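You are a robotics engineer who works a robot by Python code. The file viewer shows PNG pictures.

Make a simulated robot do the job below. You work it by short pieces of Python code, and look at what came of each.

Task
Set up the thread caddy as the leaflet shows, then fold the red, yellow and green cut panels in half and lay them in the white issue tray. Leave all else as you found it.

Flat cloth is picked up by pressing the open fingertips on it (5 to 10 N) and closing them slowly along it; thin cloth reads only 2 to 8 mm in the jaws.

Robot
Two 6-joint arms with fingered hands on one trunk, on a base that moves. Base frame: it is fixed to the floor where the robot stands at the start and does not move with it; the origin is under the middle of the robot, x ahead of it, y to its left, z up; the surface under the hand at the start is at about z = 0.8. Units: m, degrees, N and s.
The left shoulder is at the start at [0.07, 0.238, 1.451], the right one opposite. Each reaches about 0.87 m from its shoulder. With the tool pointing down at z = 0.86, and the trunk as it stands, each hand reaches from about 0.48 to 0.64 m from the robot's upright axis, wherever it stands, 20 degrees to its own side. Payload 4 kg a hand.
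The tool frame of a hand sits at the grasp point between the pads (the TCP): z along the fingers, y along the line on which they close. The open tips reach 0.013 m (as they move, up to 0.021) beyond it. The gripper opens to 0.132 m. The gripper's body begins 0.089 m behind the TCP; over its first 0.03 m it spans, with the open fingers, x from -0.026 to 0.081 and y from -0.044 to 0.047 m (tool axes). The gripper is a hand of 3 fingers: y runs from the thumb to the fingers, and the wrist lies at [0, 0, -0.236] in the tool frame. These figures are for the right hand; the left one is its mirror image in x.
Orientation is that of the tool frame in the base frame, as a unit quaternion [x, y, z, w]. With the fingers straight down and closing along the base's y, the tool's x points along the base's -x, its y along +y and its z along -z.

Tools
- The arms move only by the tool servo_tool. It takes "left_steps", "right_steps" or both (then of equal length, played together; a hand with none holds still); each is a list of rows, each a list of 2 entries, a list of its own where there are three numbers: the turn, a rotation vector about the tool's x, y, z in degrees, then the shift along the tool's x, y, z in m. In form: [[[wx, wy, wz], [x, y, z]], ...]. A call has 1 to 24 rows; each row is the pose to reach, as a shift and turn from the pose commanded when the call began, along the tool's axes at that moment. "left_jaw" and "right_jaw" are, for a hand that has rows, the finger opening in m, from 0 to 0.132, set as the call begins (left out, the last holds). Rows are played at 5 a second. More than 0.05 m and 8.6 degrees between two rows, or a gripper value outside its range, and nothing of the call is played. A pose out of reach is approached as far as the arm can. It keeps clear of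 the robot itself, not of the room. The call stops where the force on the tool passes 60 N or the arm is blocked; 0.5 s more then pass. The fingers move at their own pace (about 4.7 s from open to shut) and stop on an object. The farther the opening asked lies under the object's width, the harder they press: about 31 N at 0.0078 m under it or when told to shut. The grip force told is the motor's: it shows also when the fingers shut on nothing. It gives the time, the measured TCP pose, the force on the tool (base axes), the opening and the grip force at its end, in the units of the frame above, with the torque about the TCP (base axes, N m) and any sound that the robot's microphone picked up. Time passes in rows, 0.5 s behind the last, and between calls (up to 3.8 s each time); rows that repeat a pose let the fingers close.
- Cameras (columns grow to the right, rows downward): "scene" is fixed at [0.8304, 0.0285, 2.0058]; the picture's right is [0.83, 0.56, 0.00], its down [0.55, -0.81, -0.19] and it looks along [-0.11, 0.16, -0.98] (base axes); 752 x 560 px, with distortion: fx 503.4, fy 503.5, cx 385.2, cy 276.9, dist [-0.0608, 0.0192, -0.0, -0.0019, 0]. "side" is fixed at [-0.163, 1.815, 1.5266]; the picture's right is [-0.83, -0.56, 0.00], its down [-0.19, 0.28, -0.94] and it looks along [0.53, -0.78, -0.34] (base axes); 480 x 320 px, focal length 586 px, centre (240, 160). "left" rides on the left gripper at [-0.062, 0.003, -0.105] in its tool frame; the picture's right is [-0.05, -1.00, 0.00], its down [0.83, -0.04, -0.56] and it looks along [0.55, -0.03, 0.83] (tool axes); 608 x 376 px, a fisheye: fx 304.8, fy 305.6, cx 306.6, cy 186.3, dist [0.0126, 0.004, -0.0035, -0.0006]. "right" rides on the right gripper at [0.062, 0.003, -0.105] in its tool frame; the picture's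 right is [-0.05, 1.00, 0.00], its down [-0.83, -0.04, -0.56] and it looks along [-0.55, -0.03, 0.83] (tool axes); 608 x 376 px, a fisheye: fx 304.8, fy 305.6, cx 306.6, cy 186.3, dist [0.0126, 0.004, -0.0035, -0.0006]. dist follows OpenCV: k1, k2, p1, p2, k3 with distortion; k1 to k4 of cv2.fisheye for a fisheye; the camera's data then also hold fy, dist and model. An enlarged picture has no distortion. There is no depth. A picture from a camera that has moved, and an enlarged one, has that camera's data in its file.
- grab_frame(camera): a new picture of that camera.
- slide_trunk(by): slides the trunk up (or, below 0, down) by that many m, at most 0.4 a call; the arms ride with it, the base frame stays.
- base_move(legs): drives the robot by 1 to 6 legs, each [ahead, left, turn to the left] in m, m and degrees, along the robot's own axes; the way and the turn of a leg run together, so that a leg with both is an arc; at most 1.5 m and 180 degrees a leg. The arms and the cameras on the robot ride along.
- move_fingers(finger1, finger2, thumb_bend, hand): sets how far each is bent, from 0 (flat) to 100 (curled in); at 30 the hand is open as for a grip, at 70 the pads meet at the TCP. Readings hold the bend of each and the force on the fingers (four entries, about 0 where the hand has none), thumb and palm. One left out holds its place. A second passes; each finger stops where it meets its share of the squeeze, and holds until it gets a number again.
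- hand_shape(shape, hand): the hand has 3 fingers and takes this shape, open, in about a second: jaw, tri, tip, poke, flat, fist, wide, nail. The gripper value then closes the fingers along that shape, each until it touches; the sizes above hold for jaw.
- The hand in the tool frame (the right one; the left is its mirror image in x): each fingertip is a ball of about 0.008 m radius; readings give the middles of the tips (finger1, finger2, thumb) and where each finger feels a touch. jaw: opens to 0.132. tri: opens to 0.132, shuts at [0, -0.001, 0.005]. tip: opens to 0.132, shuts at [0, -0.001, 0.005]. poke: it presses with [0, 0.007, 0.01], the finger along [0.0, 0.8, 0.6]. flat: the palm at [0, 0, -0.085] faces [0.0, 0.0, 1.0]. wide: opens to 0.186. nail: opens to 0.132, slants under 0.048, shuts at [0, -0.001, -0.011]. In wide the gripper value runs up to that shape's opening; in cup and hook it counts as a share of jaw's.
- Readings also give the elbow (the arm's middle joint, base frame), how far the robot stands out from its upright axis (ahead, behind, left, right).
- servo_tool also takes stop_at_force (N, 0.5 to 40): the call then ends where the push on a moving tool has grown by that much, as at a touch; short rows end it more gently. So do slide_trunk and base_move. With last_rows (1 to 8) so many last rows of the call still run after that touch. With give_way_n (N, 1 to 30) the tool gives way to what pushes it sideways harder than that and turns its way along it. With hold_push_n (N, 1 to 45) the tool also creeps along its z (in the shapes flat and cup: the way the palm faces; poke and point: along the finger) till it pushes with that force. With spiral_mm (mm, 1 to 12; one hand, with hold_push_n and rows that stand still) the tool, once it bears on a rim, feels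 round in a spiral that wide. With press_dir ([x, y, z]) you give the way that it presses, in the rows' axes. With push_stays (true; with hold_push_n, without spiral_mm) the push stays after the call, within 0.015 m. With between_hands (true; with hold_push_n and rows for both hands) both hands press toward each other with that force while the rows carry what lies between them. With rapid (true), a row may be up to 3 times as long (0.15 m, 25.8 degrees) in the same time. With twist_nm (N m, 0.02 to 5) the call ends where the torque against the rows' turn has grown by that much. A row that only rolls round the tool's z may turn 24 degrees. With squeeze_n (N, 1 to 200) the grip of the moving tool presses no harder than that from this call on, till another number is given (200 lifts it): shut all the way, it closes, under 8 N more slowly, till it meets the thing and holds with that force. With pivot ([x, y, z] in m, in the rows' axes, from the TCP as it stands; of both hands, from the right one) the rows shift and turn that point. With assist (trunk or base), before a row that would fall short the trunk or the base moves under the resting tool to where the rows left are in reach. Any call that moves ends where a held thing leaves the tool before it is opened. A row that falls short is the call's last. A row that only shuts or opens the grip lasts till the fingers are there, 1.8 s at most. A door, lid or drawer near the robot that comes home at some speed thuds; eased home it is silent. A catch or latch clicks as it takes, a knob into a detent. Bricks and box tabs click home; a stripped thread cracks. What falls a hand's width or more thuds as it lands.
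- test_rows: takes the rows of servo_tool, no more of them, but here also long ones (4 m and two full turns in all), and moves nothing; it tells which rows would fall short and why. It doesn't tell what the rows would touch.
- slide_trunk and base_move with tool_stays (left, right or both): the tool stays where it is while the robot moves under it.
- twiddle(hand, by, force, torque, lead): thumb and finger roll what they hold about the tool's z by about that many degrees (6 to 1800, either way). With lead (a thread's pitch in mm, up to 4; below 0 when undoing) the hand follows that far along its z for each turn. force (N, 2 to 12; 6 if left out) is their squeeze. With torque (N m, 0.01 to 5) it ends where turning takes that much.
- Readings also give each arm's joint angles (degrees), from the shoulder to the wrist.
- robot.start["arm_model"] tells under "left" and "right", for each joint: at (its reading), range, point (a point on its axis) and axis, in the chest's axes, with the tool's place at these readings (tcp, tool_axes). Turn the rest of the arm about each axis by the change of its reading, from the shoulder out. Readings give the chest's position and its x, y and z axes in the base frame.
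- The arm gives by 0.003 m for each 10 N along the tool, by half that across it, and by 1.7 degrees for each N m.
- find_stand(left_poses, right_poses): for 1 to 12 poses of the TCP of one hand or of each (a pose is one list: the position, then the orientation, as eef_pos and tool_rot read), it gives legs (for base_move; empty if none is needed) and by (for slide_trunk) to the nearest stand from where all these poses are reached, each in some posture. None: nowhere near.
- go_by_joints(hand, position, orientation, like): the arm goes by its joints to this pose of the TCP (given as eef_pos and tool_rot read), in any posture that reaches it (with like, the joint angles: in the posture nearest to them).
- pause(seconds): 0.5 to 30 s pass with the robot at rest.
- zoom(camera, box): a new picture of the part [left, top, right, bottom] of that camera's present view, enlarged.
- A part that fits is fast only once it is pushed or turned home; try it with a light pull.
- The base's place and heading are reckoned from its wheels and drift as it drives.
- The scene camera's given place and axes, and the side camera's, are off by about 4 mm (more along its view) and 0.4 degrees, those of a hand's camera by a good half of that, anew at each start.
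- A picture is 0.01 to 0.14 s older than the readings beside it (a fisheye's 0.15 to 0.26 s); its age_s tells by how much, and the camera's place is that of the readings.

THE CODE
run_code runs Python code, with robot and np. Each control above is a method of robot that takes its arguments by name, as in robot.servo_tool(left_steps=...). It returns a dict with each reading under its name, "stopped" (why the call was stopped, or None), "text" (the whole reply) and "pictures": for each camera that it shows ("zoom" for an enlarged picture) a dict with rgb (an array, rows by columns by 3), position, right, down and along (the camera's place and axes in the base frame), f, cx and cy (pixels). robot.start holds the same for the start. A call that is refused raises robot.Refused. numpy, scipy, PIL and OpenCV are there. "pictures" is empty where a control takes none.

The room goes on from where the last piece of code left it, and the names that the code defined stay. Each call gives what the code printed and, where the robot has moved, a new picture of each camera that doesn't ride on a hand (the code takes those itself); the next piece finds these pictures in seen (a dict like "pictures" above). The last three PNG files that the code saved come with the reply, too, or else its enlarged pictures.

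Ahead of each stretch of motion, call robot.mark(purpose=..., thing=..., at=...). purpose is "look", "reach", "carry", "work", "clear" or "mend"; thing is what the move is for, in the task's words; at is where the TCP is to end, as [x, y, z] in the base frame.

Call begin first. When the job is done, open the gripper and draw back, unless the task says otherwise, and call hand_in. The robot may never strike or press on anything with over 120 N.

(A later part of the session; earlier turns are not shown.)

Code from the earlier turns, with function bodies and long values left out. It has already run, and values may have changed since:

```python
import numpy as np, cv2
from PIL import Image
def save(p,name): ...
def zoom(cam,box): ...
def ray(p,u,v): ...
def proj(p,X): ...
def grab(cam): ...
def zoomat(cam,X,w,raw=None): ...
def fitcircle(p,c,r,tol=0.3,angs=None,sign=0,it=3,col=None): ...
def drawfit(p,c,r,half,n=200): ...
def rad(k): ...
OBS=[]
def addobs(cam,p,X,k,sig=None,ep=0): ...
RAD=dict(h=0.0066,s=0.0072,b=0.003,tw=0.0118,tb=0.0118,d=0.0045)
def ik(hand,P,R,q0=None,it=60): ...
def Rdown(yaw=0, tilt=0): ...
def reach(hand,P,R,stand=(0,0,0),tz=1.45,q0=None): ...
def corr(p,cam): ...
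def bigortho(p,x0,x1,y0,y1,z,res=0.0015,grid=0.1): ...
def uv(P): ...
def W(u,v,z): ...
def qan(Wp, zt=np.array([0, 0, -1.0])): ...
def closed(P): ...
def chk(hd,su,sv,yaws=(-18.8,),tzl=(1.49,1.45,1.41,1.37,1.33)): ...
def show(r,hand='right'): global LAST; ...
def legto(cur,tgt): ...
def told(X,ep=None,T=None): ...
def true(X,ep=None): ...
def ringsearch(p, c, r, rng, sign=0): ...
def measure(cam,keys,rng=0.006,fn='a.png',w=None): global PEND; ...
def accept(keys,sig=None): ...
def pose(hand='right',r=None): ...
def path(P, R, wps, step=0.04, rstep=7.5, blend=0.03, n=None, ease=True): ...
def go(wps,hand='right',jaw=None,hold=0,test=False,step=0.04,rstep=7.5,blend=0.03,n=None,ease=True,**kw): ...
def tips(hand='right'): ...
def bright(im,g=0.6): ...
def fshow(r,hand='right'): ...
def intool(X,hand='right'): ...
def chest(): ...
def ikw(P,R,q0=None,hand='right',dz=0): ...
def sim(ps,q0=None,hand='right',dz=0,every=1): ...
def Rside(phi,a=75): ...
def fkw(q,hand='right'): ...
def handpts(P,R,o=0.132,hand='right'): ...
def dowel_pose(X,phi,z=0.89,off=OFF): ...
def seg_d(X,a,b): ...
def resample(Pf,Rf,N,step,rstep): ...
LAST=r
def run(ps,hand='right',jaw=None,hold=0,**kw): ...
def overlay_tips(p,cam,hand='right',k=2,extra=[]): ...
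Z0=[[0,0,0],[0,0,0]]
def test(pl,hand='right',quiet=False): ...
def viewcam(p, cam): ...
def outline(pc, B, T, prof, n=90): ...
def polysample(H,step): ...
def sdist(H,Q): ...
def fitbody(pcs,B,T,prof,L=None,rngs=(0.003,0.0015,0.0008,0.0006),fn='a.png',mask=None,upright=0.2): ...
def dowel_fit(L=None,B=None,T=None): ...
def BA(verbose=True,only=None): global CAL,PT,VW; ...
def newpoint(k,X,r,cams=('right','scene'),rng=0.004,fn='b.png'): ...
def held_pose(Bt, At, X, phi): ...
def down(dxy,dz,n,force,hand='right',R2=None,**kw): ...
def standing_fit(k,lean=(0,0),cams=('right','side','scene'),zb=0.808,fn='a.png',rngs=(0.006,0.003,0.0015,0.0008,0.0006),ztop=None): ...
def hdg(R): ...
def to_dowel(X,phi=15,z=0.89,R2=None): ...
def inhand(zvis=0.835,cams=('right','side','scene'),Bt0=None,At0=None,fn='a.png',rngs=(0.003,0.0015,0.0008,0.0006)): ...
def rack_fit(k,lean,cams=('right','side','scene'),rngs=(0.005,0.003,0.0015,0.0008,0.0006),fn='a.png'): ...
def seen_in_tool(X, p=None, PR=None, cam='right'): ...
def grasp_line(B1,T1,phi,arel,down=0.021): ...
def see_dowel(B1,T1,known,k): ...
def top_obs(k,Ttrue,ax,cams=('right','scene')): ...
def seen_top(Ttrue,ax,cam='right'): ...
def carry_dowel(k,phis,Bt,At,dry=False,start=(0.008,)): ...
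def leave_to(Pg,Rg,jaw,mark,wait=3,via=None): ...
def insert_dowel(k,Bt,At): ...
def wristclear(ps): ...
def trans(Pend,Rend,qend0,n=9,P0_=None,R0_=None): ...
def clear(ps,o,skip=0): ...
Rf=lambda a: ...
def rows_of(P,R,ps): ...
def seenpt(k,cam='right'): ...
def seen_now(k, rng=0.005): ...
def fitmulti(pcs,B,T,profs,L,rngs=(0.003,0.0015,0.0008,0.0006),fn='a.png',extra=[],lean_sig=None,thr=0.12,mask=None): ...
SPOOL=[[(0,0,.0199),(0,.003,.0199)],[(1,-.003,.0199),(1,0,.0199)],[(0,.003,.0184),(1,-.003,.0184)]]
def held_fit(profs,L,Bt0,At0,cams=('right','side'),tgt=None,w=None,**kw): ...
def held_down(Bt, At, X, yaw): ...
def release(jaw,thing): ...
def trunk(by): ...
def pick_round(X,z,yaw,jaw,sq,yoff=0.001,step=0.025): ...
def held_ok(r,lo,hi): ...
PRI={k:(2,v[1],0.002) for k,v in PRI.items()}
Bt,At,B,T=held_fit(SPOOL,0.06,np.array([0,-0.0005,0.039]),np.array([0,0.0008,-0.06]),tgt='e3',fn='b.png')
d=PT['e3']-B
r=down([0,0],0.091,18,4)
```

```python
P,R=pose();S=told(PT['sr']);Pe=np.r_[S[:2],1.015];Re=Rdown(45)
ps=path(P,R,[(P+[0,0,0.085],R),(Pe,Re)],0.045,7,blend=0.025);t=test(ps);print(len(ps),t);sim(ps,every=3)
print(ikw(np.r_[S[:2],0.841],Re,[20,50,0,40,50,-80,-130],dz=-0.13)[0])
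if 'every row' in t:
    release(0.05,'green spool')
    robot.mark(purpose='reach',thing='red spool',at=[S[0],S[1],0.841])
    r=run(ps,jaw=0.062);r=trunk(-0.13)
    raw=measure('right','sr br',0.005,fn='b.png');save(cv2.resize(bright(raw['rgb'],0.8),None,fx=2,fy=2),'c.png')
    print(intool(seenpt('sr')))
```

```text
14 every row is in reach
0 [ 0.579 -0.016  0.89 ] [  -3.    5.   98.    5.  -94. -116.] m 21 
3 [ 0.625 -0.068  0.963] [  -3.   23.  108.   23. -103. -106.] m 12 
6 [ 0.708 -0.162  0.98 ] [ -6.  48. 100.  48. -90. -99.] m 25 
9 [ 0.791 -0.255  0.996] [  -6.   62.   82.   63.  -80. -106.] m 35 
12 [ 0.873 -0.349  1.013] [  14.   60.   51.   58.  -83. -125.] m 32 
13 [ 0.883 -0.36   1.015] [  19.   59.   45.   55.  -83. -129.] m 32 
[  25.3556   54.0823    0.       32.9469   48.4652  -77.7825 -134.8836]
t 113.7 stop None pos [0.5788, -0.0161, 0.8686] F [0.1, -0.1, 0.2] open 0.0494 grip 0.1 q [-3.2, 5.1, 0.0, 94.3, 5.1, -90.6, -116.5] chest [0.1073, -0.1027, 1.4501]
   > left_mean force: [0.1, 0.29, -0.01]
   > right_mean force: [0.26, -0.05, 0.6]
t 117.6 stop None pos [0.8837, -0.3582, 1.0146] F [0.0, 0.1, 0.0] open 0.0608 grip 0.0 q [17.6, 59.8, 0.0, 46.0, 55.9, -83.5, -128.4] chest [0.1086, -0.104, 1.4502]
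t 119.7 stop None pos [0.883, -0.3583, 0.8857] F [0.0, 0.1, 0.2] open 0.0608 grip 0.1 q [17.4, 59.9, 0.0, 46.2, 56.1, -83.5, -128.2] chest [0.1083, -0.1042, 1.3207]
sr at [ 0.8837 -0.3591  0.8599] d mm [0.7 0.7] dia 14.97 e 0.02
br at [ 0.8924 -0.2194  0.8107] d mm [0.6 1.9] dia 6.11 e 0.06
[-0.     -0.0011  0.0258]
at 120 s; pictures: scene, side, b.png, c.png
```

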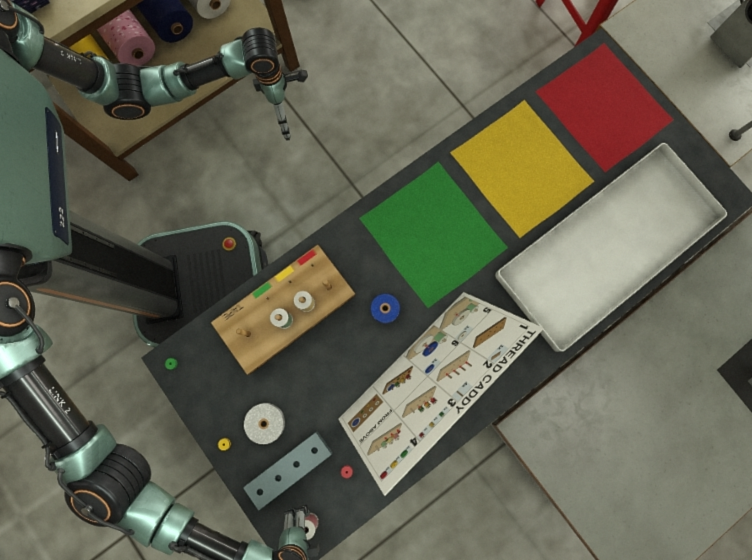

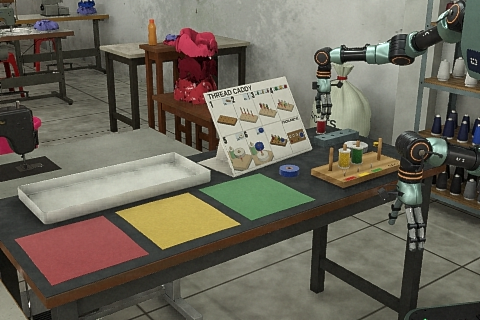

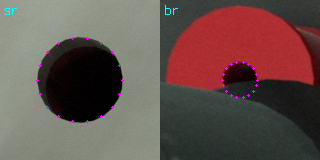

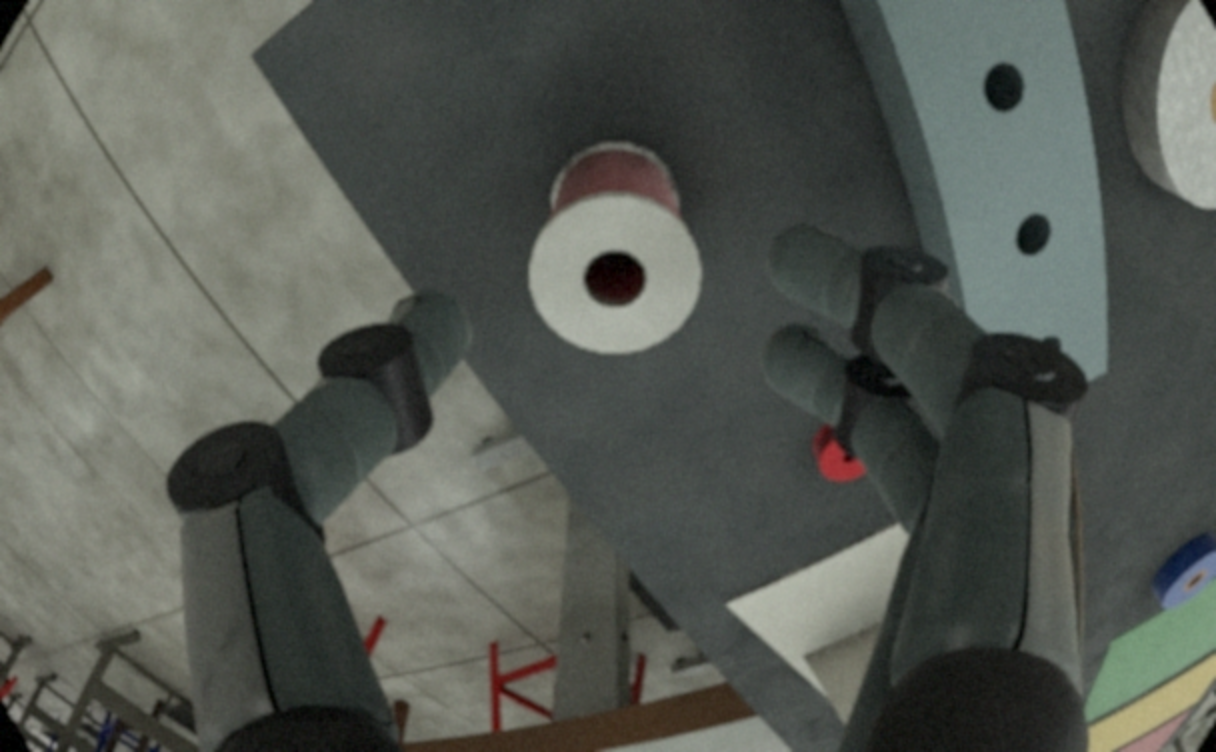

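```python
def lateral(profs,L,Bt,At,tgt,foot=None,half=0.035):
    # two plain views of the held thing over its peg, with the peg's axis drawn in
    P,R=pose();B=true(P+R@Bt)
    Bs,As,B1,T1=held_fit(profs,L,Bt,At,cams=('right',),fn='b.png')
    ps_=viewcam(zoomat('side',B+[0,0,L/2],56 if L>0.03 else 48),'side')
    B2,T2=fitmulti([ps_],B1,T1,profs,L,fn='c.png',extra=[PT[tgt]],lean_sig=0.01)
    n=np.cross(B2-ps_['position'],[0,0,1]);n/=np.linalg.norm(n)
    print('side: offset %.2f mm along'%((B2-PT[tgt])@n*1000),n[:2],'height over target %.1f'%((B2-PT[tgt])[2]*1000))
    print('hand (told pose): offset mm',(B1-PT[tgt])*1000)
    save(np.hstack([np.array(Image.open(f)) for f in('b.png','c.png')]),'a.png')
    return Bs,As,B1,B2,n
r=pick_round(seenpt('sr'),0.841,45,0.052,12,yoff=0)
if r and held_ok(r,0.025,0.036):
    Bt,At,B,T=held_fit(SPOOL,0.06,np.array([0,0,0.04]),np.array([0,0,-0.06]),cams=('right',),fn='b.png')
    Ph,Rh=held_down(Bt,np.array([0,0,-1.]),told(PT['e1'])+[0,0,0.008],71)
    robot.mark(purpose='carry',thing='red spool',at=list(Ph-[0,0,0.088]))
    trunk(0.13);P,R=pose()
    wps=[(Ph+[0.025,-0.035,0.012],Rh),(Ph,Rh)]
    ps=path(P,R,wps,0.045,7,blend=0.02);t=test(ps);print(len(ps),t);print(np.round([p_+r_@Bt for p_,r_ in ps],3)[-6:])
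    if 'every row' in t:
        r=run(ps);fshow(r);print('err',(pose()[0]-Ph)*1000)
        Bt,At,B1,B2,n=lateral(SPOOL,0.06,Bt,At,'e1')
        measure('right','e2 tb',0.004,fn='c.png')
```

```text
t 121.5 stop None pos [0.8846, -0.3603, 0.84] F [0.1, 0.0, 0.3] open 0.0521 grip 0.0 q [24.1, 54.5, 0.0, 34.1, 49.7, -77.7, -134.3] chest [0.1084, -0.1041, 1.3207]
t 123.2 stop None pos [0.8851, -0.3601, 0.8403] F [0.0, 0.1, 0.1] open 0.0293 grip 12.2 q [24.3, 54.5, 0.0, 33.9, 49.5, -77.7, -134.4] chest [0.1085, -0.104, 1.3206]
   > left_mean force: [0.32, 0.17, -0.05]
   > right_mean force: [-0.12, 0.14, 0.2]
[61.0, 61.0, 62.0] [4.8, 5.1, 0.1, 0.1, 9.9, 0.1] [[0.0122, 0.0217, 0.0056], [-0.0115, 0.0227, 0.0051], [0.0, -0.0224, 0.0042]] [[0.0074, 0.0188, 0.0053], [-0.0079, 0.018, 0.005], [0.0006, -0.0151, 0.0046]] [-0.02, 0.01, 0.0]
inliers 131 of 146; 
B [ 0.8837 -0.3601  0.8016] lean [-0.0104  0.3606] Bt [0.0011 0.001  0.0387] At [-0.0005  0.0003 -0.06  ]
t 125.4 stop None pos [0.8848, -0.3602, 0.9695] F [0.0, 0.0, -0.3] open 0.0293 grip 12.2 q [23.9, 54.6, 0.0, 34.4, 49.8, -77.7, -134.2] chest [0.1089, -0.1039, 1.45]
14 every row is in reach
[[ 0.712 -0.05   0.93 ]
 [ 0.692 -0.013  0.93 ]
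 [ 0.672  0.023  0.93 ]
 [ 0.652  0.06   0.93 ]
 [ 0.629  0.094  0.922]
 [ 0.621  0.105  0.918]]
t 129.2 stop None pos [0.623, 0.1082, 0.9563] F [-0.1, 0.0, -0.4] open 0.0289 grip 12.0 q [18.9, -4.4, 0.0, 83.1, -4.5, -101.8, -116.0] chest [0.1075, -0.1017, 1.45]
[62.0, 61.0, 62.0] [4.8, 5.6, 0.1, 0.0, 10.3, 0.1] [[0.0122, 0.0217, 0.0056], [-0.0115, 0.0227, 0.0051], [0.0, -0.0224, 0.0042]] [[0.0078, 0.0183, 0.0049], [-0.0072, 0.0185, 0.0055], [0.0001, -0.0144, 0.0036]] [0.01, -0.02, 0.0]
err [ 0.7927  2.0158 -0.288 ]
inliers 115 of 143; 
B [0.6227 0.1101 0.9168] lean [-1.2732 -2.6422] Bt [-0.0018  0.001   0.0395] At [ 0.0032  0.0002 -0.0599]
inliers 128 of 163; 
side: offset -0.62 mm along [-0.9088 -0.4172] height over target 9.2
hand (told pose): offset mm [1.7414 4.7008 6.9779]
e2 out of view
tb at [0.76   0.1382 0.8196] d mm [ 1.1 -0.6] dia 24.07 e 0.04
at 129 s; pictures: scene, side, b.png, a.png, c.png
```

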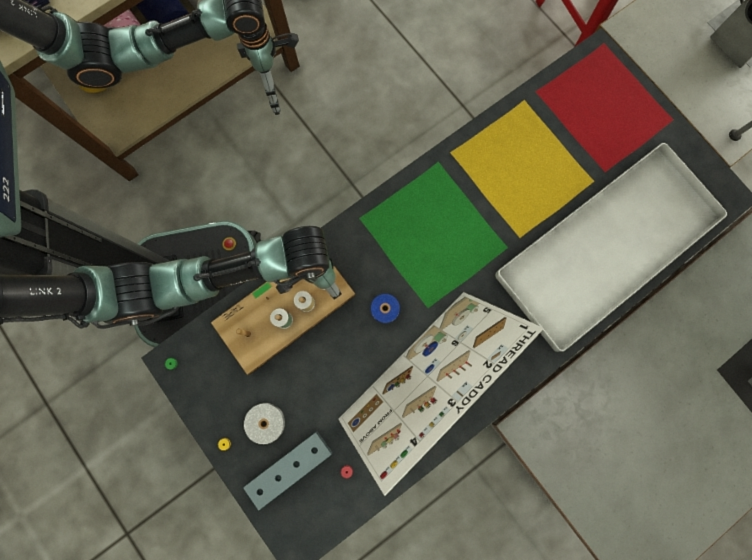

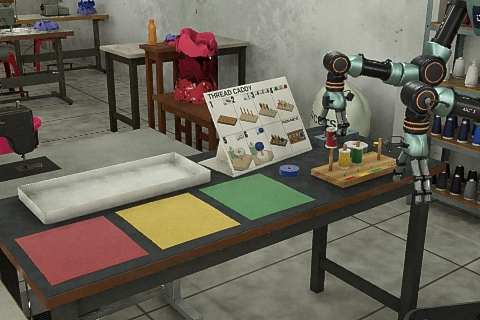

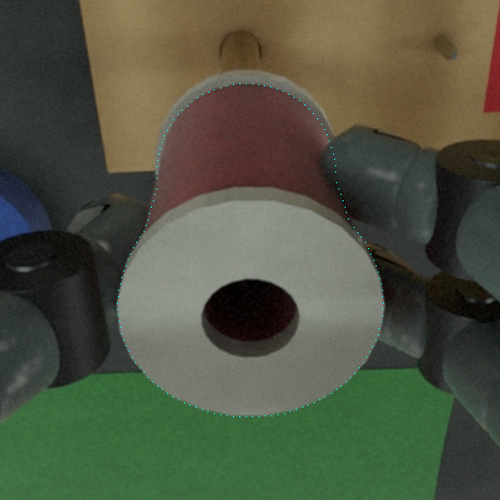

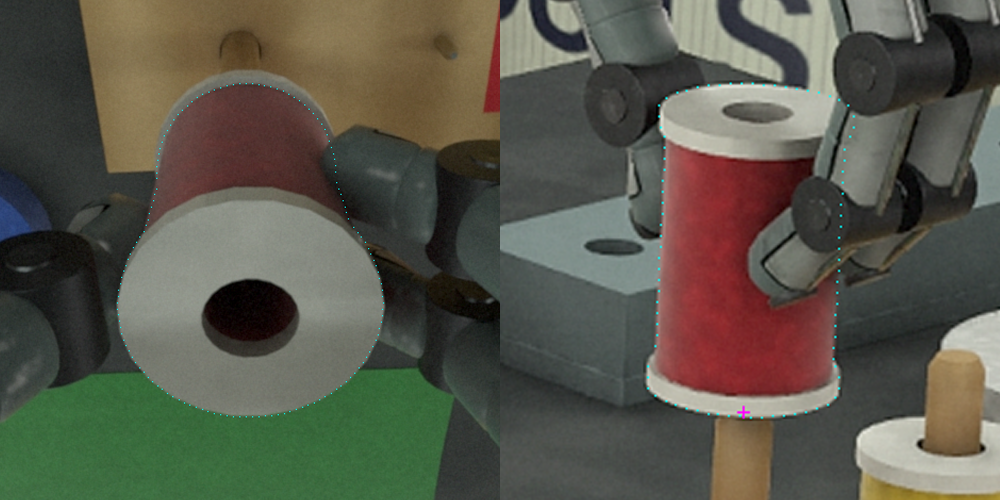

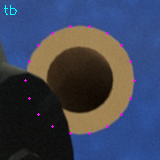

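```python
robot.mark(purpose='work',thing='red spool',at=list(pose()[0]-[0,0,0.087]))
r=down([0.0003,-0.001],0.091,18,4)
save(zoomat('side',PT['h2']+[0,0,0.04],80),'a.png')
ims=[]
for k in('by','bg'):
    p=zoomat('side' if k=='by' else 'scene',PT[k],48);ims.append(cv2.resize(p['rgb'],(600,400)))
save(np.hstack(ims),'b.png')
```

```text
t 133.5 stop stopped in row 18 (right hand): the force on the tool changed by as much as was asked; the commanded pose now lies on the row's line, as far along as the tool got pos [0.6241, 0.1072, 0.8695] F [0.4, 0.0, 1.0] open 0.0293 grip 11.8 q [19.3, -3.5, 0.0, 66.9, -3.6, -86.0, -115.1] chest [0.1079, -0.1019, 1.45]
[62.0, 61.0, 62.0] [5.3, 5.9, 0.0, 0.0, 11.2, 0.0] [[0.0122, 0.0217, 0.0056], [-0.0115, 0.0227, 0.0051], [0.0, -0.0224, 0.0042]] [[0.0082, 0.0181, 0.0051], [-0.0079, 0.0186, 0.0045], [0.0, -0.0161, 0.0038]] [-0.02, 0.0, 0.0]
went [  1.1  -1.  -86.8]
at 134 s; pictures: scene, side, a.png, b.png
```

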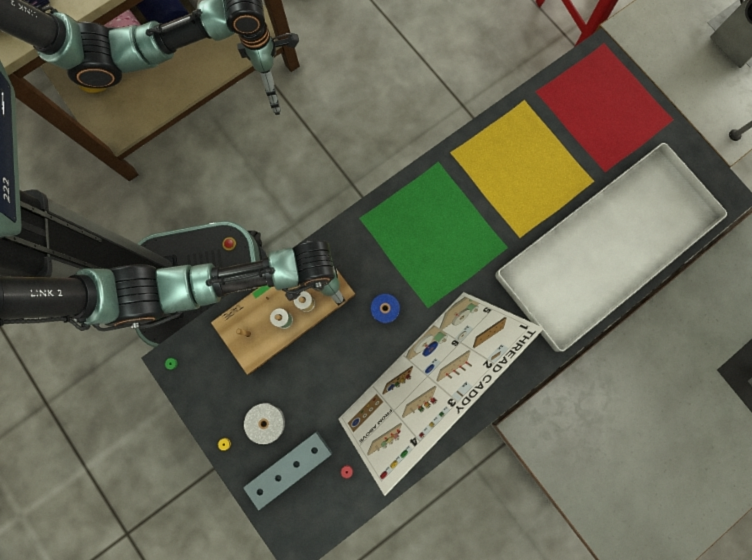

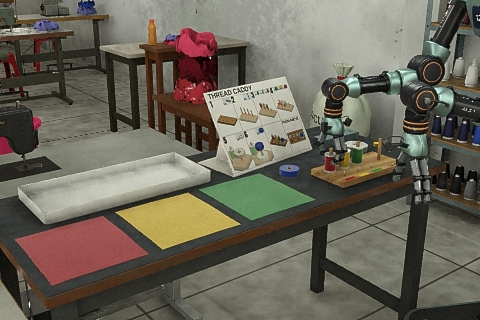

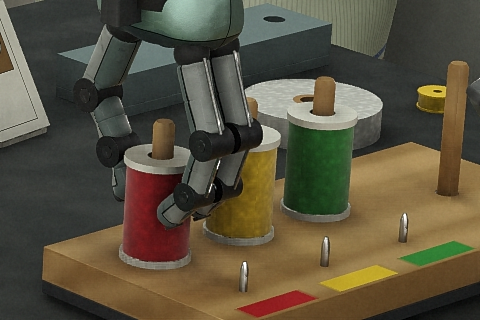

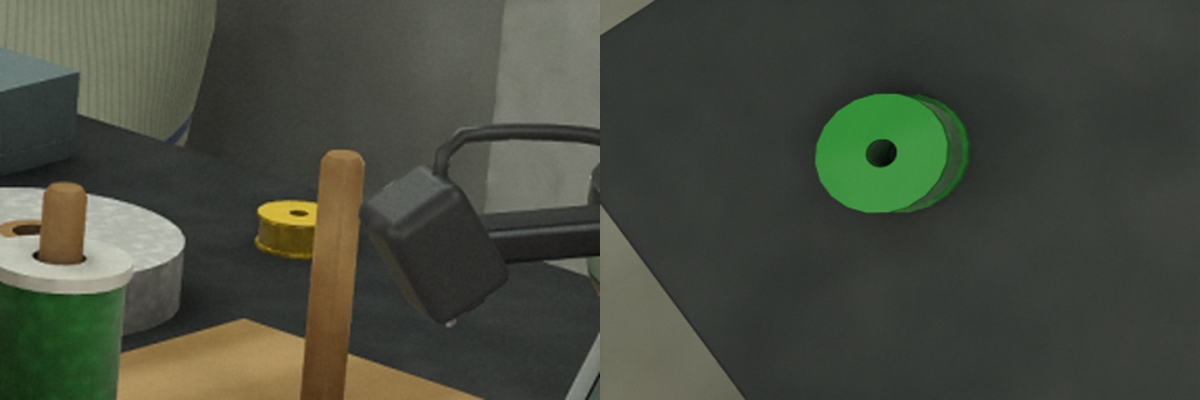

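```python
def ikb(P,R,st,tz,q0,hand='right'):
    return reach(hand,P,R,st,tz,q0)
cur=np.array(LAST['robot x, y, heading']);print(cur)
for d in([0,0,0],[0,0,7],[0,0,10],[-0.03,0.03,0],[-0.02,0.02,4],[-0.02,0.005,7]):
    st=cur+d;st=(st[0]+0.001,st[1]+0.006,st[2]);s=str(d)
    for k,z,tz,yw in[('bg',0.86,1.45,-19),('bg',0.813,1.45,-19),('by',0.86,1.45,-19),('p1',0.875,1.45,-19),('p1',0.93,1.45,-19),('br',0.813,1.30,-19),('tb',0.815,1.30,71),('tw',0.815,1.45,71)]:
        X=told(PT[k]);q,e,m=ikb(np.r_[X[:2],z],Rdown(yw),st,tz,[-20,20,0,80,20,-75,-30]);s+=' %s%s%s'%(k,np.round(q[[0,1,3]]).astype(int),'' if e<1e-3 else 'X')
    print(s)
```

```text
[ 0.1048 -0.1091 44.1   ]
[0, 0, 0] bg[-55  25 121] bg[-50  19 111] by[-42  60  94] p1[ 14 -12  73] p1[ 13 -13  84] br[36 41 36] tb[48  4 36] tw[-13  37  78]
[0, 0, 7] bg[-62  29 121] bg[-56  22 111] by[-60  70  95] p1[ 9 -4 81] p1[ 9 -5 91] br[20 52 44] tb[38 13 52] tw[-25  45  80]
[0, 0, 10] bg[-65  30 121] bg[-58  23 111] by[-67  74  95] p1[ 7 -1 84] p1[ 7 -1 94] br[12 57 47] tb[35 17 57] tw[-30  48  81]
[-0.03, 0.03, 0] bg[-56  37 118] bg[-50  28 108] by[-41  62  87] p1[14 -6 75] p1[13 -7 85] br[57 41  2]X tb[50  8 32] tw[-11  40  70]
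[-0.02, 0.02, 4] bg[-60  36 119] bg[-54  27 109] by[-52  67  90] p1[11 -4 79] p1[11 -4 89] br[39 47 23] tb[43 12 44] tw[-19  44  75]
[-0.02, 0.005, 7] bg[-61  34 120] bg[-55  26 110] by[-57  70  91] p1[11 -2 79] p1[11 -2 89] br[31 50 30] tb[42 14 46] tw[-22  46  76]
at 134 s; pictures: none, as the robot has not moved
```

```python
P,R=pose();S=told(PT['bg']);Pe=np.r_[S[:2],0.845];Re=Rdown(-12)
ps=path(P,R,[(P+[0,0,0.08],R),(np.array([0.52,-0.11,0.945]),None),(Pe+[0.01,0.012,0.03],Re),(Pe,Re)],0.045,8,blend=0.025);t=test(ps);print(len(ps),t,clear(ps,0.05));sim(ps,every=3)
if 'every row' in t:
    release(0.05,'red spool')
    robot.mark(purpose='reach',thing='green bobbin',at=[S[0],S[1],0.813])
    r=run(ps,jaw=0.044)
    raw=measure('right','bg by tw',0.005,fn='b.png');save(cv2.resize(bright(raw['rgb'],0.8),None,fx=2,fy=2),'c.png')
    print(intool(seenpt('bg')));Xb=seenpt('bg')
    ims=[]
    for k in('p1','p2','p3'):
        p=zoomat('scene',PT[k],40);ims.append(drawfit(corr(p,'scene'),PT[k],0.001,0.008,320))
    save(np.hstack(ims),'a.png')
```

```text
14 every row is in reach [(0.036, 0.877), (0.039, 0.921), (0.04, 0.934), (0.04, 0.933), (0.028, 0.932), (0.039, 0.932), (0.032, 0.931), (0.031, 0.929), (0.012, 0.917), (0.039, 0.901), (0.064, 0.885), (0.09, 0.87), (0.118, 0.844), (0.126, 0.83)]
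0 [0.624 0.107 0.892] [  19.   -4.   71.   -4.  -90. -115.] m 19 
3 [0.593 0.041 0.948] [   7.   -1.   97.   -1. -104. -102.] m 11 
6 [ 0.541 -0.067  0.946] [ -14.   11.  117.   11. -103.  -73.] m 12 
9 [ 0.478 -0.162  0.916] [-36.  23. 126.  19. -87. -41.] m 18 
12 [ 0.413 -0.244  0.859] [-53.  24. 121.  16. -66. -21.] m 13 
13 [ 0.408 -0.25   0.845] [-53.  23. 118.  15. -63. -22.] m 13 
t 134.7 stop None pos [0.6232, 0.1072, 0.8694] F [0.0, 0.2, 0.1] open 0.0498 grip 0.1 q [19.3, -3.6, 0.0, 66.8, -3.6, -86.0, -115.1] chest [0.1076, -0.102, 1.45]
   > left_mean force: [0.26, 0.07, -0.04]
   > right_mean force: [-0.05, 0.13, 0.47]
t 138.1 stop None pos [0.4093, -0.2506, 0.8437] F [0.0, 0.0, 0.2] open 0.0429 grip 0.0 q [-53.3, 23.1, 0.0, 117.6, 15.4, -62.7, -22.2] chest [0.1068, -0.104, 1.45]
bg at [ 0.41   -0.249   0.8106] d mm [1.5 0.6] dia 6.05 e 0.02
by at [ 0.626  -0.3275  0.8106] d mm [ 3.5 -0.2] dia 5.97 e 0.04
tw at [ 0.6768 -0.2358  0.8198] d mm [3.7 0.7] dia 24.07 e 0.04
[-0.0004  0.0017  0.0331]
at 138 s; pictures: scene, side, b.png, c.png, a.png
```

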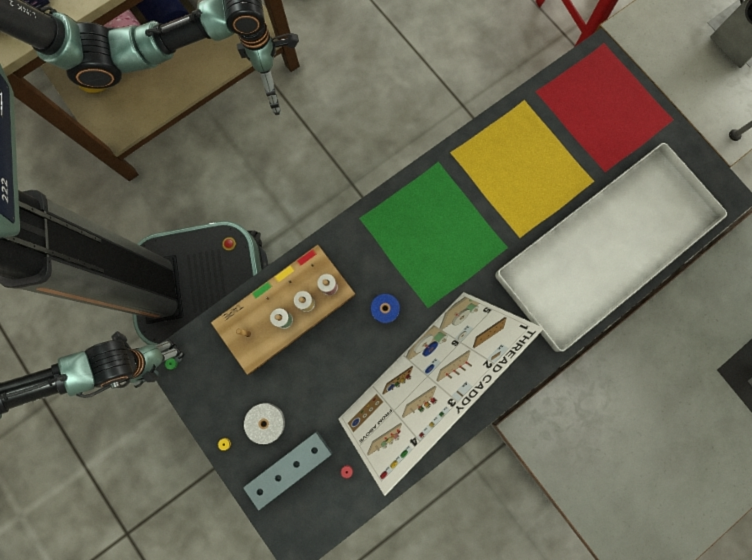

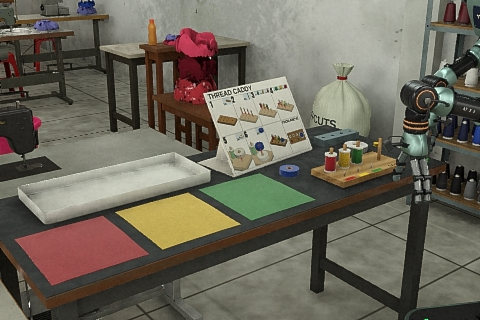

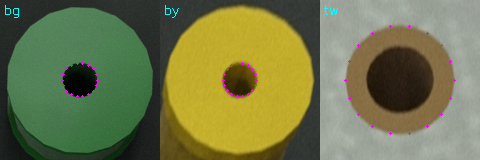

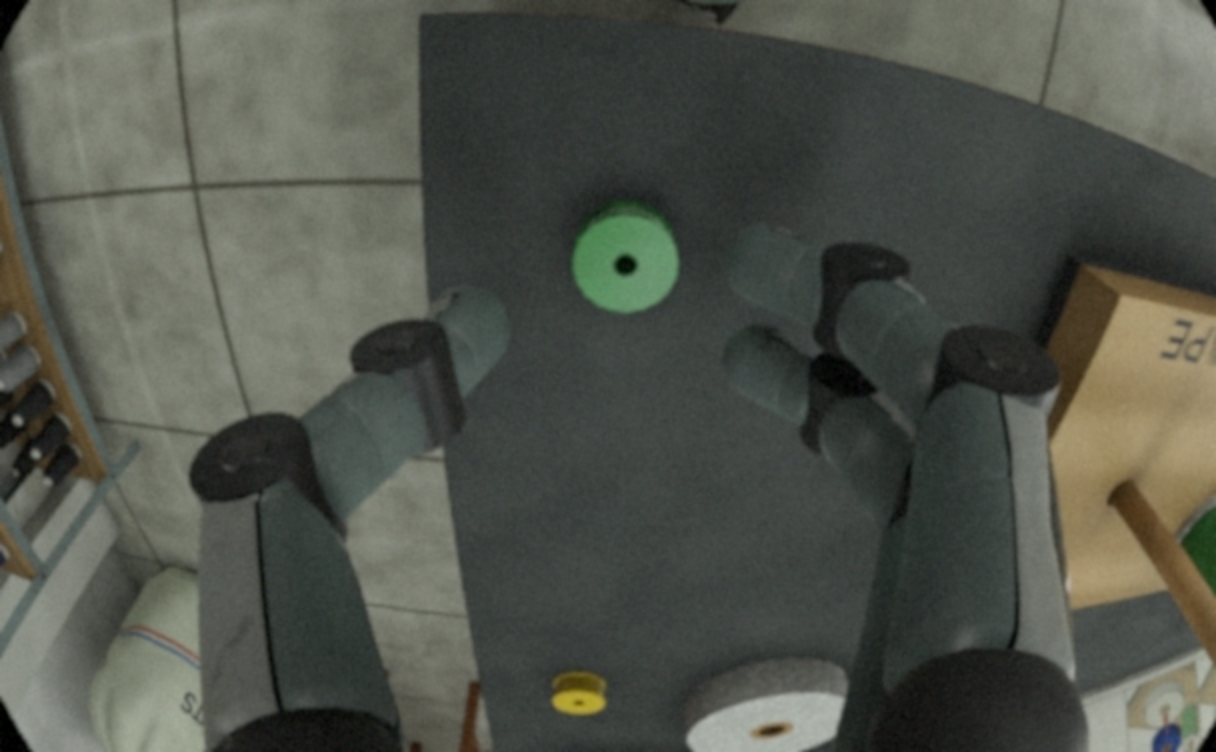

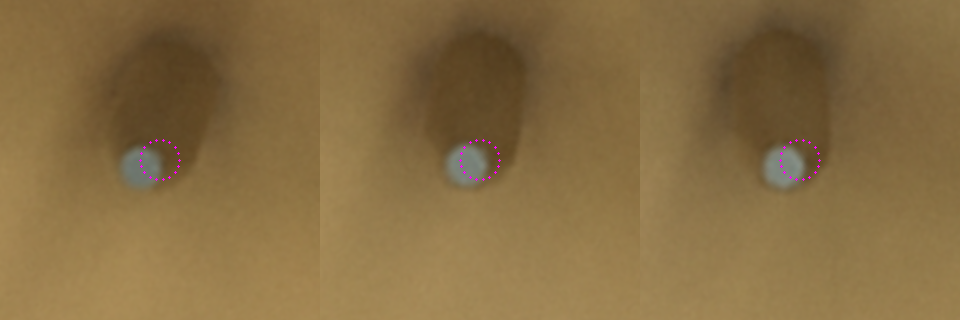

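```python
accept('bg by tw')
OBS[:]=[o for o in OBS if not(o['k'] in('p1','p2','p3') and o['cam']!='side')]
for k,(u,v) in dict(p1=(141,167),p2=(466-320,165),p3=(784-640,167)).items():
    p=zoomat('scene',PT[k],40);pc=corr(p,'scene');c=PT[k]+np.array([-(v-159.5),-(u-159.5),0])*0.016/319
    uu,vv=proj(pc,c);addobs('scene',p,p['position']+ray(p,uu,vv),k,0.00015)
BA(only=['p1','p2','p3','h1','h2','h3','bg'])
def touch_pick(X,yaw,jaw,sq,yoff,zguess=0.8125,force=2.5,lift=0.0008):
    P,R=pose();Rg=Rdown(yaw);T=np.r_[X[:2],zguess]-Rg[:,1]*yoff
    ps=[(np.r_[T[:2],z],Rg) for z in np.linspace(P[2],zguess-0.006,8)[1:]]
    t=test(ps)
    if 'every row' not in t: print(t);return
    r=run(ps,jaw=jaw,stop_at_force=force);fshow(r)
    if r['stopped'] is None: print('no touch');return
    if abs(pose()[0][2]-zguess)>0.004: print('touch at an odd height');return
    P,R=pose();r=run([(P+[0,0,lift],R)],jaw=0,squeeze_n=sq,hold=4);fshow(r);return r
r=touch_pick(Xb,-12,0.036,8,0.001)
save(cv2.resize(bright(zoom('right',[240,90,400,220])['rgb'],0.8),None,fx=1.5,fy=1.5),'a.png')
```

```text
right [ 0.0156 -0.077  -0.0004] [-0.8099  1.6645  0.7903] sd [0.07 0.07 0.08] [0.3 0.4 0.8]
ep {1: (array([-0.2, -1. ]), -0.52)}
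bg told [ 0.409  -0.2493  0.8108] [1.  0.8 0.8]
h1 told [0.6214 0.1058 0.8294] [1.  1.  0.8]
h2 told [0.5998 0.0444 0.8294] [1.  0.9 0.8]
h3 told [ 0.5782 -0.0167  0.8294] [1.  0.9 0.8]
p1 told [0.5602 0.1274 0.8467] [1.  1.  0.8]
p2 told [0.5386 0.0661 0.8467] [1.  0.9 0.8]
p3 told [0.517  0.0048 0.8467] [1.  0.9 0.8]
rms 0.42 [(75, 'scene', 'q1', 2.0)]
t 140.2 stop stopped in row 7 (right hand): the force on the tool changed by as much as was asked; the commanded pose now lies on the row's line, as far along as the tool got pos [0.4101, -0.2498, 0.8143] F [-0.1, -0.1, 0.9] open 0.0369 grip 0.1 q [-49.9, 19.6, 0.0, 111.0, 14.6, -60.1, -26.1] chest [0.1067, -0.1042, 1.4499]
[59.0, 59.0, 59.0] [0.6, 0.0, 0.0, 0.1, 0.1, 0.1] [[0.0118, 0.0257, 0.0048], [-0.0122, 0.026, 0.0058], [0.0003, -0.0264, 0.0044]] [[0.01, 0.0254, 0.0149], None, None] [0.02, 0.0, 0.0]
t 142.5 stop None pos [0.4101, -0.2498, 0.8148] F [-0.1, 0.1, 0.1] open 0.0179 grip 6.3 q [-49.9, 19.6, 0.0, 111.1, 14.5, -60.2, -26.0] chest [0.1065, -0.1041, 1.45]
   > left_mean force: [0.28, 0.37, 0.04]
   > right_mean force: [-0.03, 0.09, 0.15]
[65.0, 67.0, 63.0] [2.7, 1.7, 0.1, 0.0, 4.5, 0.1] [[0.0127, 0.0163, 0.0053], [-0.0121, 0.013, 0.0055], [-0.0004, -0.0187, 0.0041]] [[0.0096, 0.0108, 0.0048], [-0.0084, 0.0073, 0.0042], [0.0006, -0.0121, 0.0038]] [-0.01, -0.01, 0.0]
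at 143 s; pictures: scene, side, a.png
```

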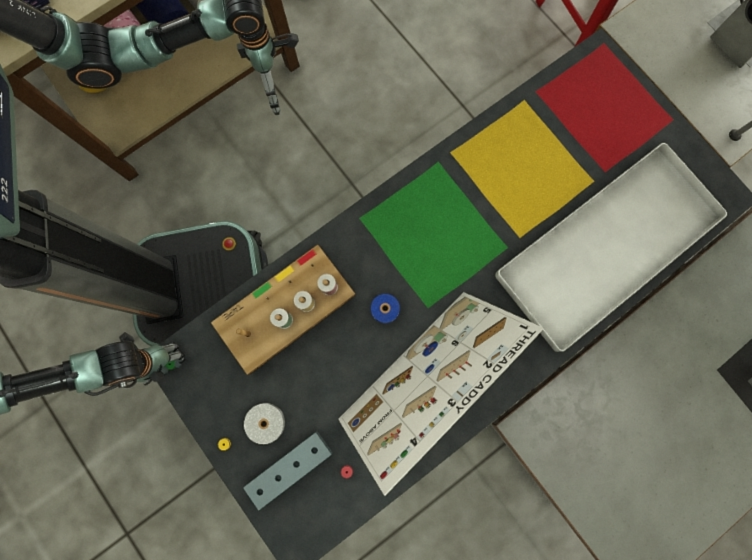

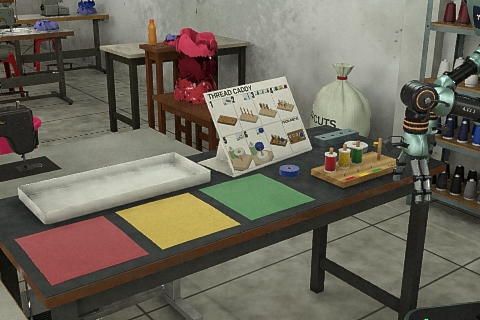

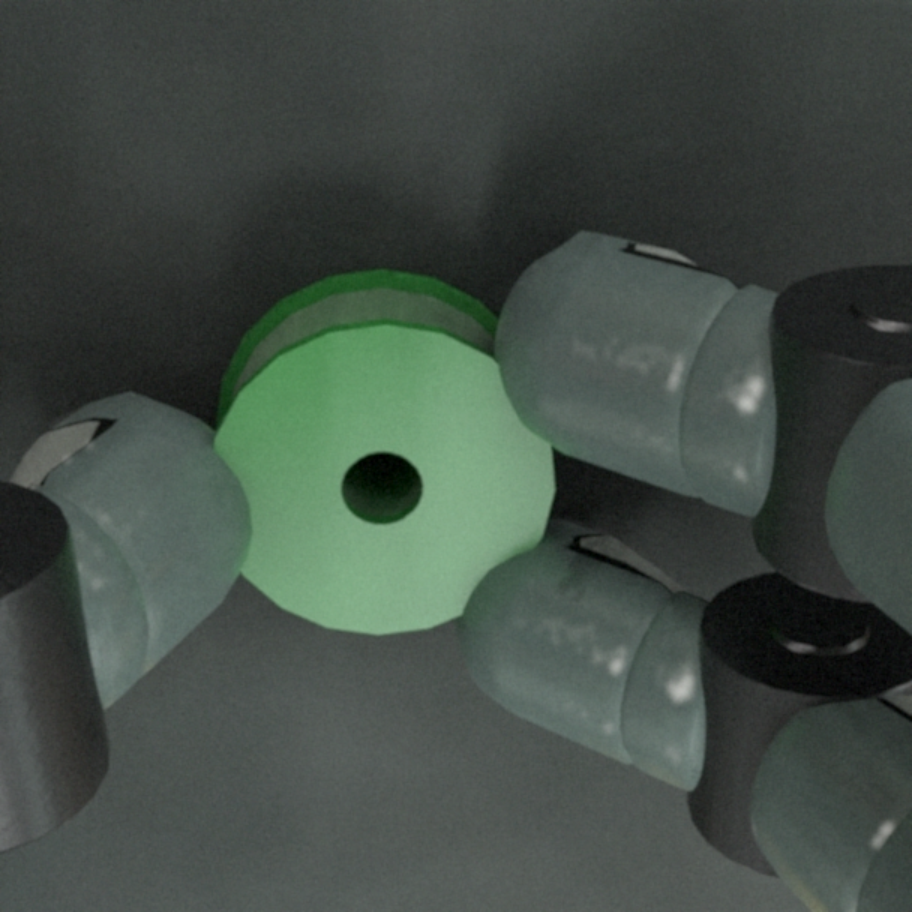

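```python
BOB=[[(0,0,.0127),(0,.001,.0127)],[(1,-.001,.0127),(1,0,.0127)],[(0,.001,.0117),(1,-.001,.0117)]]
def bob_top(z0=0.004):
    # the held bobbin's top face in the tool frame, from its bore and rim
    P,R=pose();p=zoom('right',[250,95,380,205]);pc=corr(p,'right');X=P+R@[0,0,z0]
    c=ringsearch(pc,X,0.003,0.005);c,r1,e=fitcircle(pc,c,0.003,0.25)
    c2,r2,e2=fitcircle(pc,c,0.0127,0.08)
    save(drawfit(pc,c2,r2,0.02,400),'b.png')
    print('bore',intool(c),'dia %.2f'%(r1*2000),'rim',intool(c2),'dia %.2f e %.2f'%(r2*2000,e2*1000));return c,r2,pc
c,r2,pc=bob_top()
P,R=pose();robot.mark(purpose='carry',thing='green bobbin',at=list(told(PT['p3'])))
r=run([(P+[0,0,z],R) for z in(0.006,0.018,0.032)]);fshow(r)
c,r2,pc=bob_top()
save(cv2.resize(bright(zoom('right',[240,90,400,220])['rgb'],0.8),None,fx=1.5,fy=1.5),'a.png')
```

```text
bore [ 0.0012 -0.001   0.004 ] dia 6.09 rim [ 0.0012 -0.001   0.004 ] dia 25.97 e 0.10
t 143.6 stop None pos [0.4103, -0.2498, 0.8466] F [0.2, -0.2, 0.1] open 0.0175 grip 8.2 q [-53.3, 23.5, 0.0, 118.2, 15.5, -63.3, -21.8] chest [0.1067, -0.1042, 1.45]
[65.0, 68.0, 63.0] [3.9, 2.6, 0.0, 0.0, 6.4, 0.1] [[0.0127, 0.0163, 0.0053], [-0.012, 0.0123, 0.0055], [-0.0004, -0.0187, 0.0041]] [[0.0089, 0.0108, 0.0054], [-0.0085, 0.0073, 0.0048], [0.0006, -0.0119, 0.0037]] [0.03, 0.04, 0.0]
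bore [ 0.0012 -0.0011  0.004 ] dia 6.11 rim [ 0.0012 -0.0012  0.004 ] dia 25.95 e 0.08
at 144 s; pictures: scene, side, b.png, a.png
```

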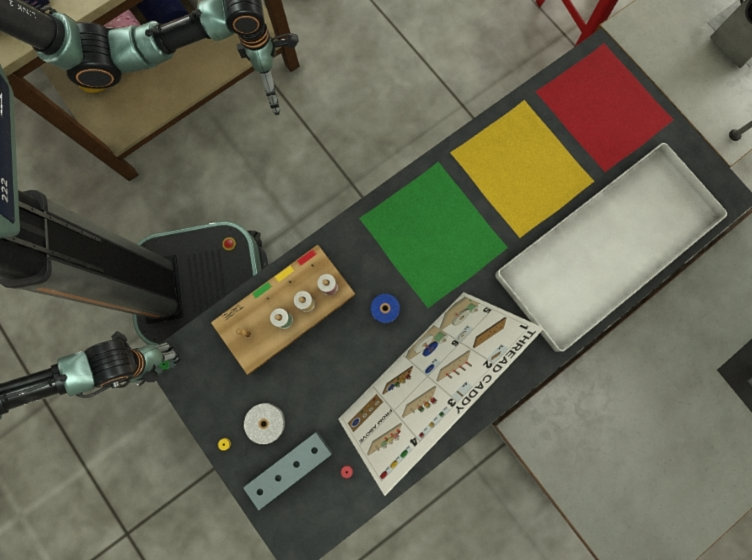

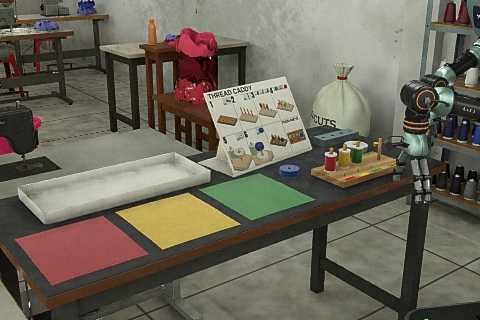

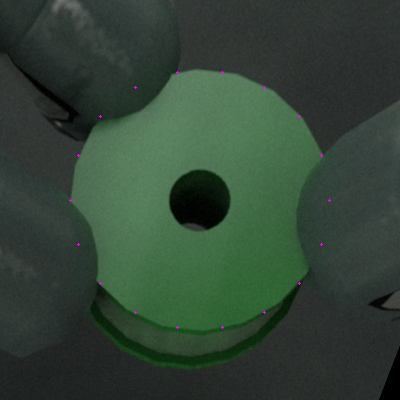

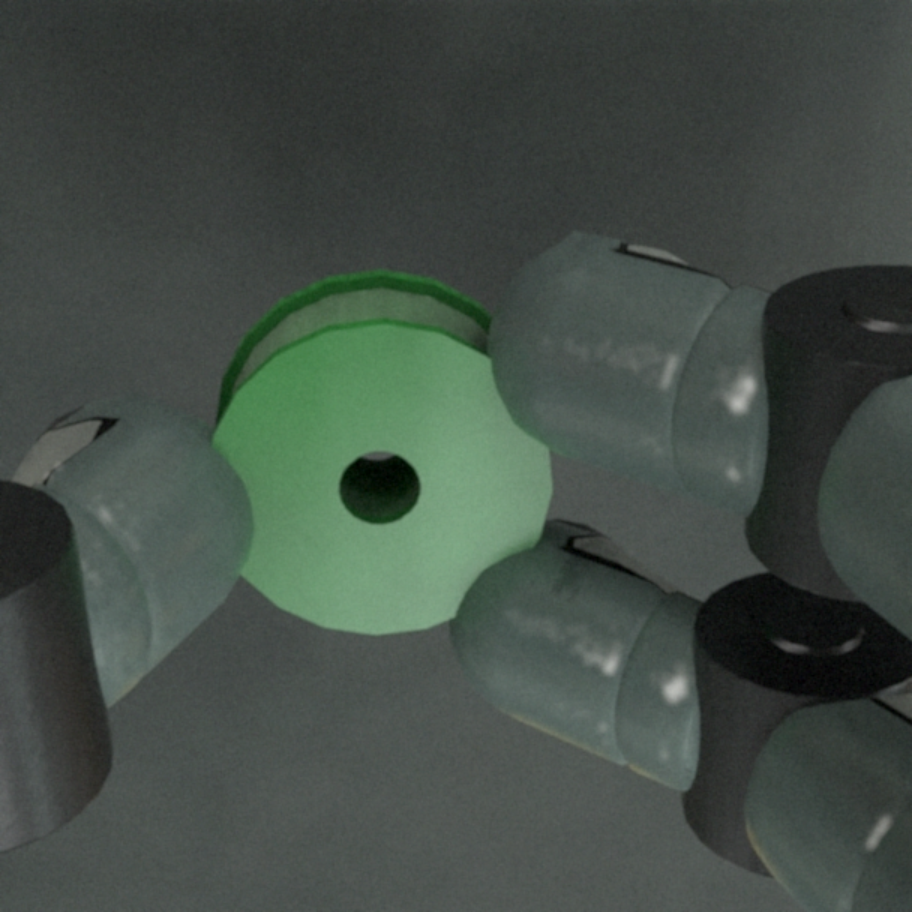

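```python
def bob_check(k,Bt):
    P,R=pose();c,r2,pc=bob_top()
    Xt=pc['position']+(c-pc['position'])*0.0127/r2;print('top in tool',intool(Xt))
    T=true(Xt);B=T-[0,0,0.011]
    ps_=viewcam(zoomat('side',B,48),'side');Bs,Ts=fitmulti([ps_],B,T,BOB,0.011,fn='c.png',extra=[PT[k]],lean_sig=0.02,rngs=(0.0025,0.0012,0.0008,0.0006))
    n=np.cross(Bs-ps_['position'],[0,0,1]);n/=np.linalg.norm(n)
    print('side: offset %.2f mm along'%((Bs-PT[k])@n*1000),n[:2],'height over tip %.1f'%((Bs-PT[k])[2]*1000),'| hand(told) offset',(B-PT[k])*1000)
    raw=grab('right');p=zoom('right',[130,40,500,280]);pc=corr(p,'right');im=cv2.resize(bright(p['rgb'],0.8),None,fx=1.5,fy=1.5)
    for j in('p1','p2','p3'):
        for X in(PT[j],PT[j]-[0,0,0.0173]):
            u,v=(proj(pc,told(X))+0.5)*1.5-0.5;cv2.drawMarker(im,(int(round(u)),int(round(v))),(255,0,255),0,6)
    save(im,'a.png');return B,Bs,n
Bt=np.array([0.002,-0.001,0.014]);Ph,Rh=held_down(Bt,np.array([0,0,-1.]),told(PT['p3'])+[0,0,0.007],-19)
P,R=pose();ps=path(P,R,[(np.array([0.44,-0.17,0.875]),None),(np.array([0.467,-0.07,0.877]),Rh),(Ph+[-0.008,-0.018,0.007],Rh),(Ph,Rh)],0.035,7,blend=0.02);t=test(ps);print(len(ps),t,clear(ps,0.02))
if 'every row' in t:
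    r=run(ps);fshow(r);print('err',(pose()[0]-Ph)*1000)
    B,Bs,n=bob_check('p3',Bt)
```

```text
10 every row is in reach [(0.11, 0.837), (0.082, 0.847), (0.055, 0.857), (0.037, 0.86), (0.038, 0.861), (0.036, 0.862), (0.032, 0.861), (0.026, 0.86), (0.015, 0.857), (0.021, 0.853)]
t 146.8 stop None pos [0.5197, 0.0054, 0.868] F [-0.2, 0.0, 0.0] open 0.0179 grip 8.0 q [-7.9, -5.5, 0.0, 98.8, -5.7, -90.7, -27.5] chest [0.107, -0.1028, 1.45]
[66.0, 68.0, 63.0] [4.5, 2.6, 0.1, 0.1, 7.0, 0.0] [[0.0127, 0.0163, 0.0053], [-0.012, 0.0123, 0.0055], [-0.0004, -0.0187, 0.0041]] [[0.0091, 0.0108, 0.0051], [-0.0083, 0.007, 0.005], [0.0016, -0.0122, 0.0051]] [0.01, -0.03, 0.0]
err [0.4579 0.3233 0.2578]
bore [ 0.0009 -0.001   0.004 ] dia 6.08 rim [ 0.0009 -0.0011  0.004 ] dia 26.09 e 0.13
top in tool [ 0.0024 -0.0009  0.0011]
inliers 66 of 98; 
side: offset -0.28 mm along [-0.9362 -0.3514] height over tip 6.5 | hand(told) offset [0.0826 0.551  9.1208]
at 147 s; pictures: scene, side, b.png, c.png, a.png
```

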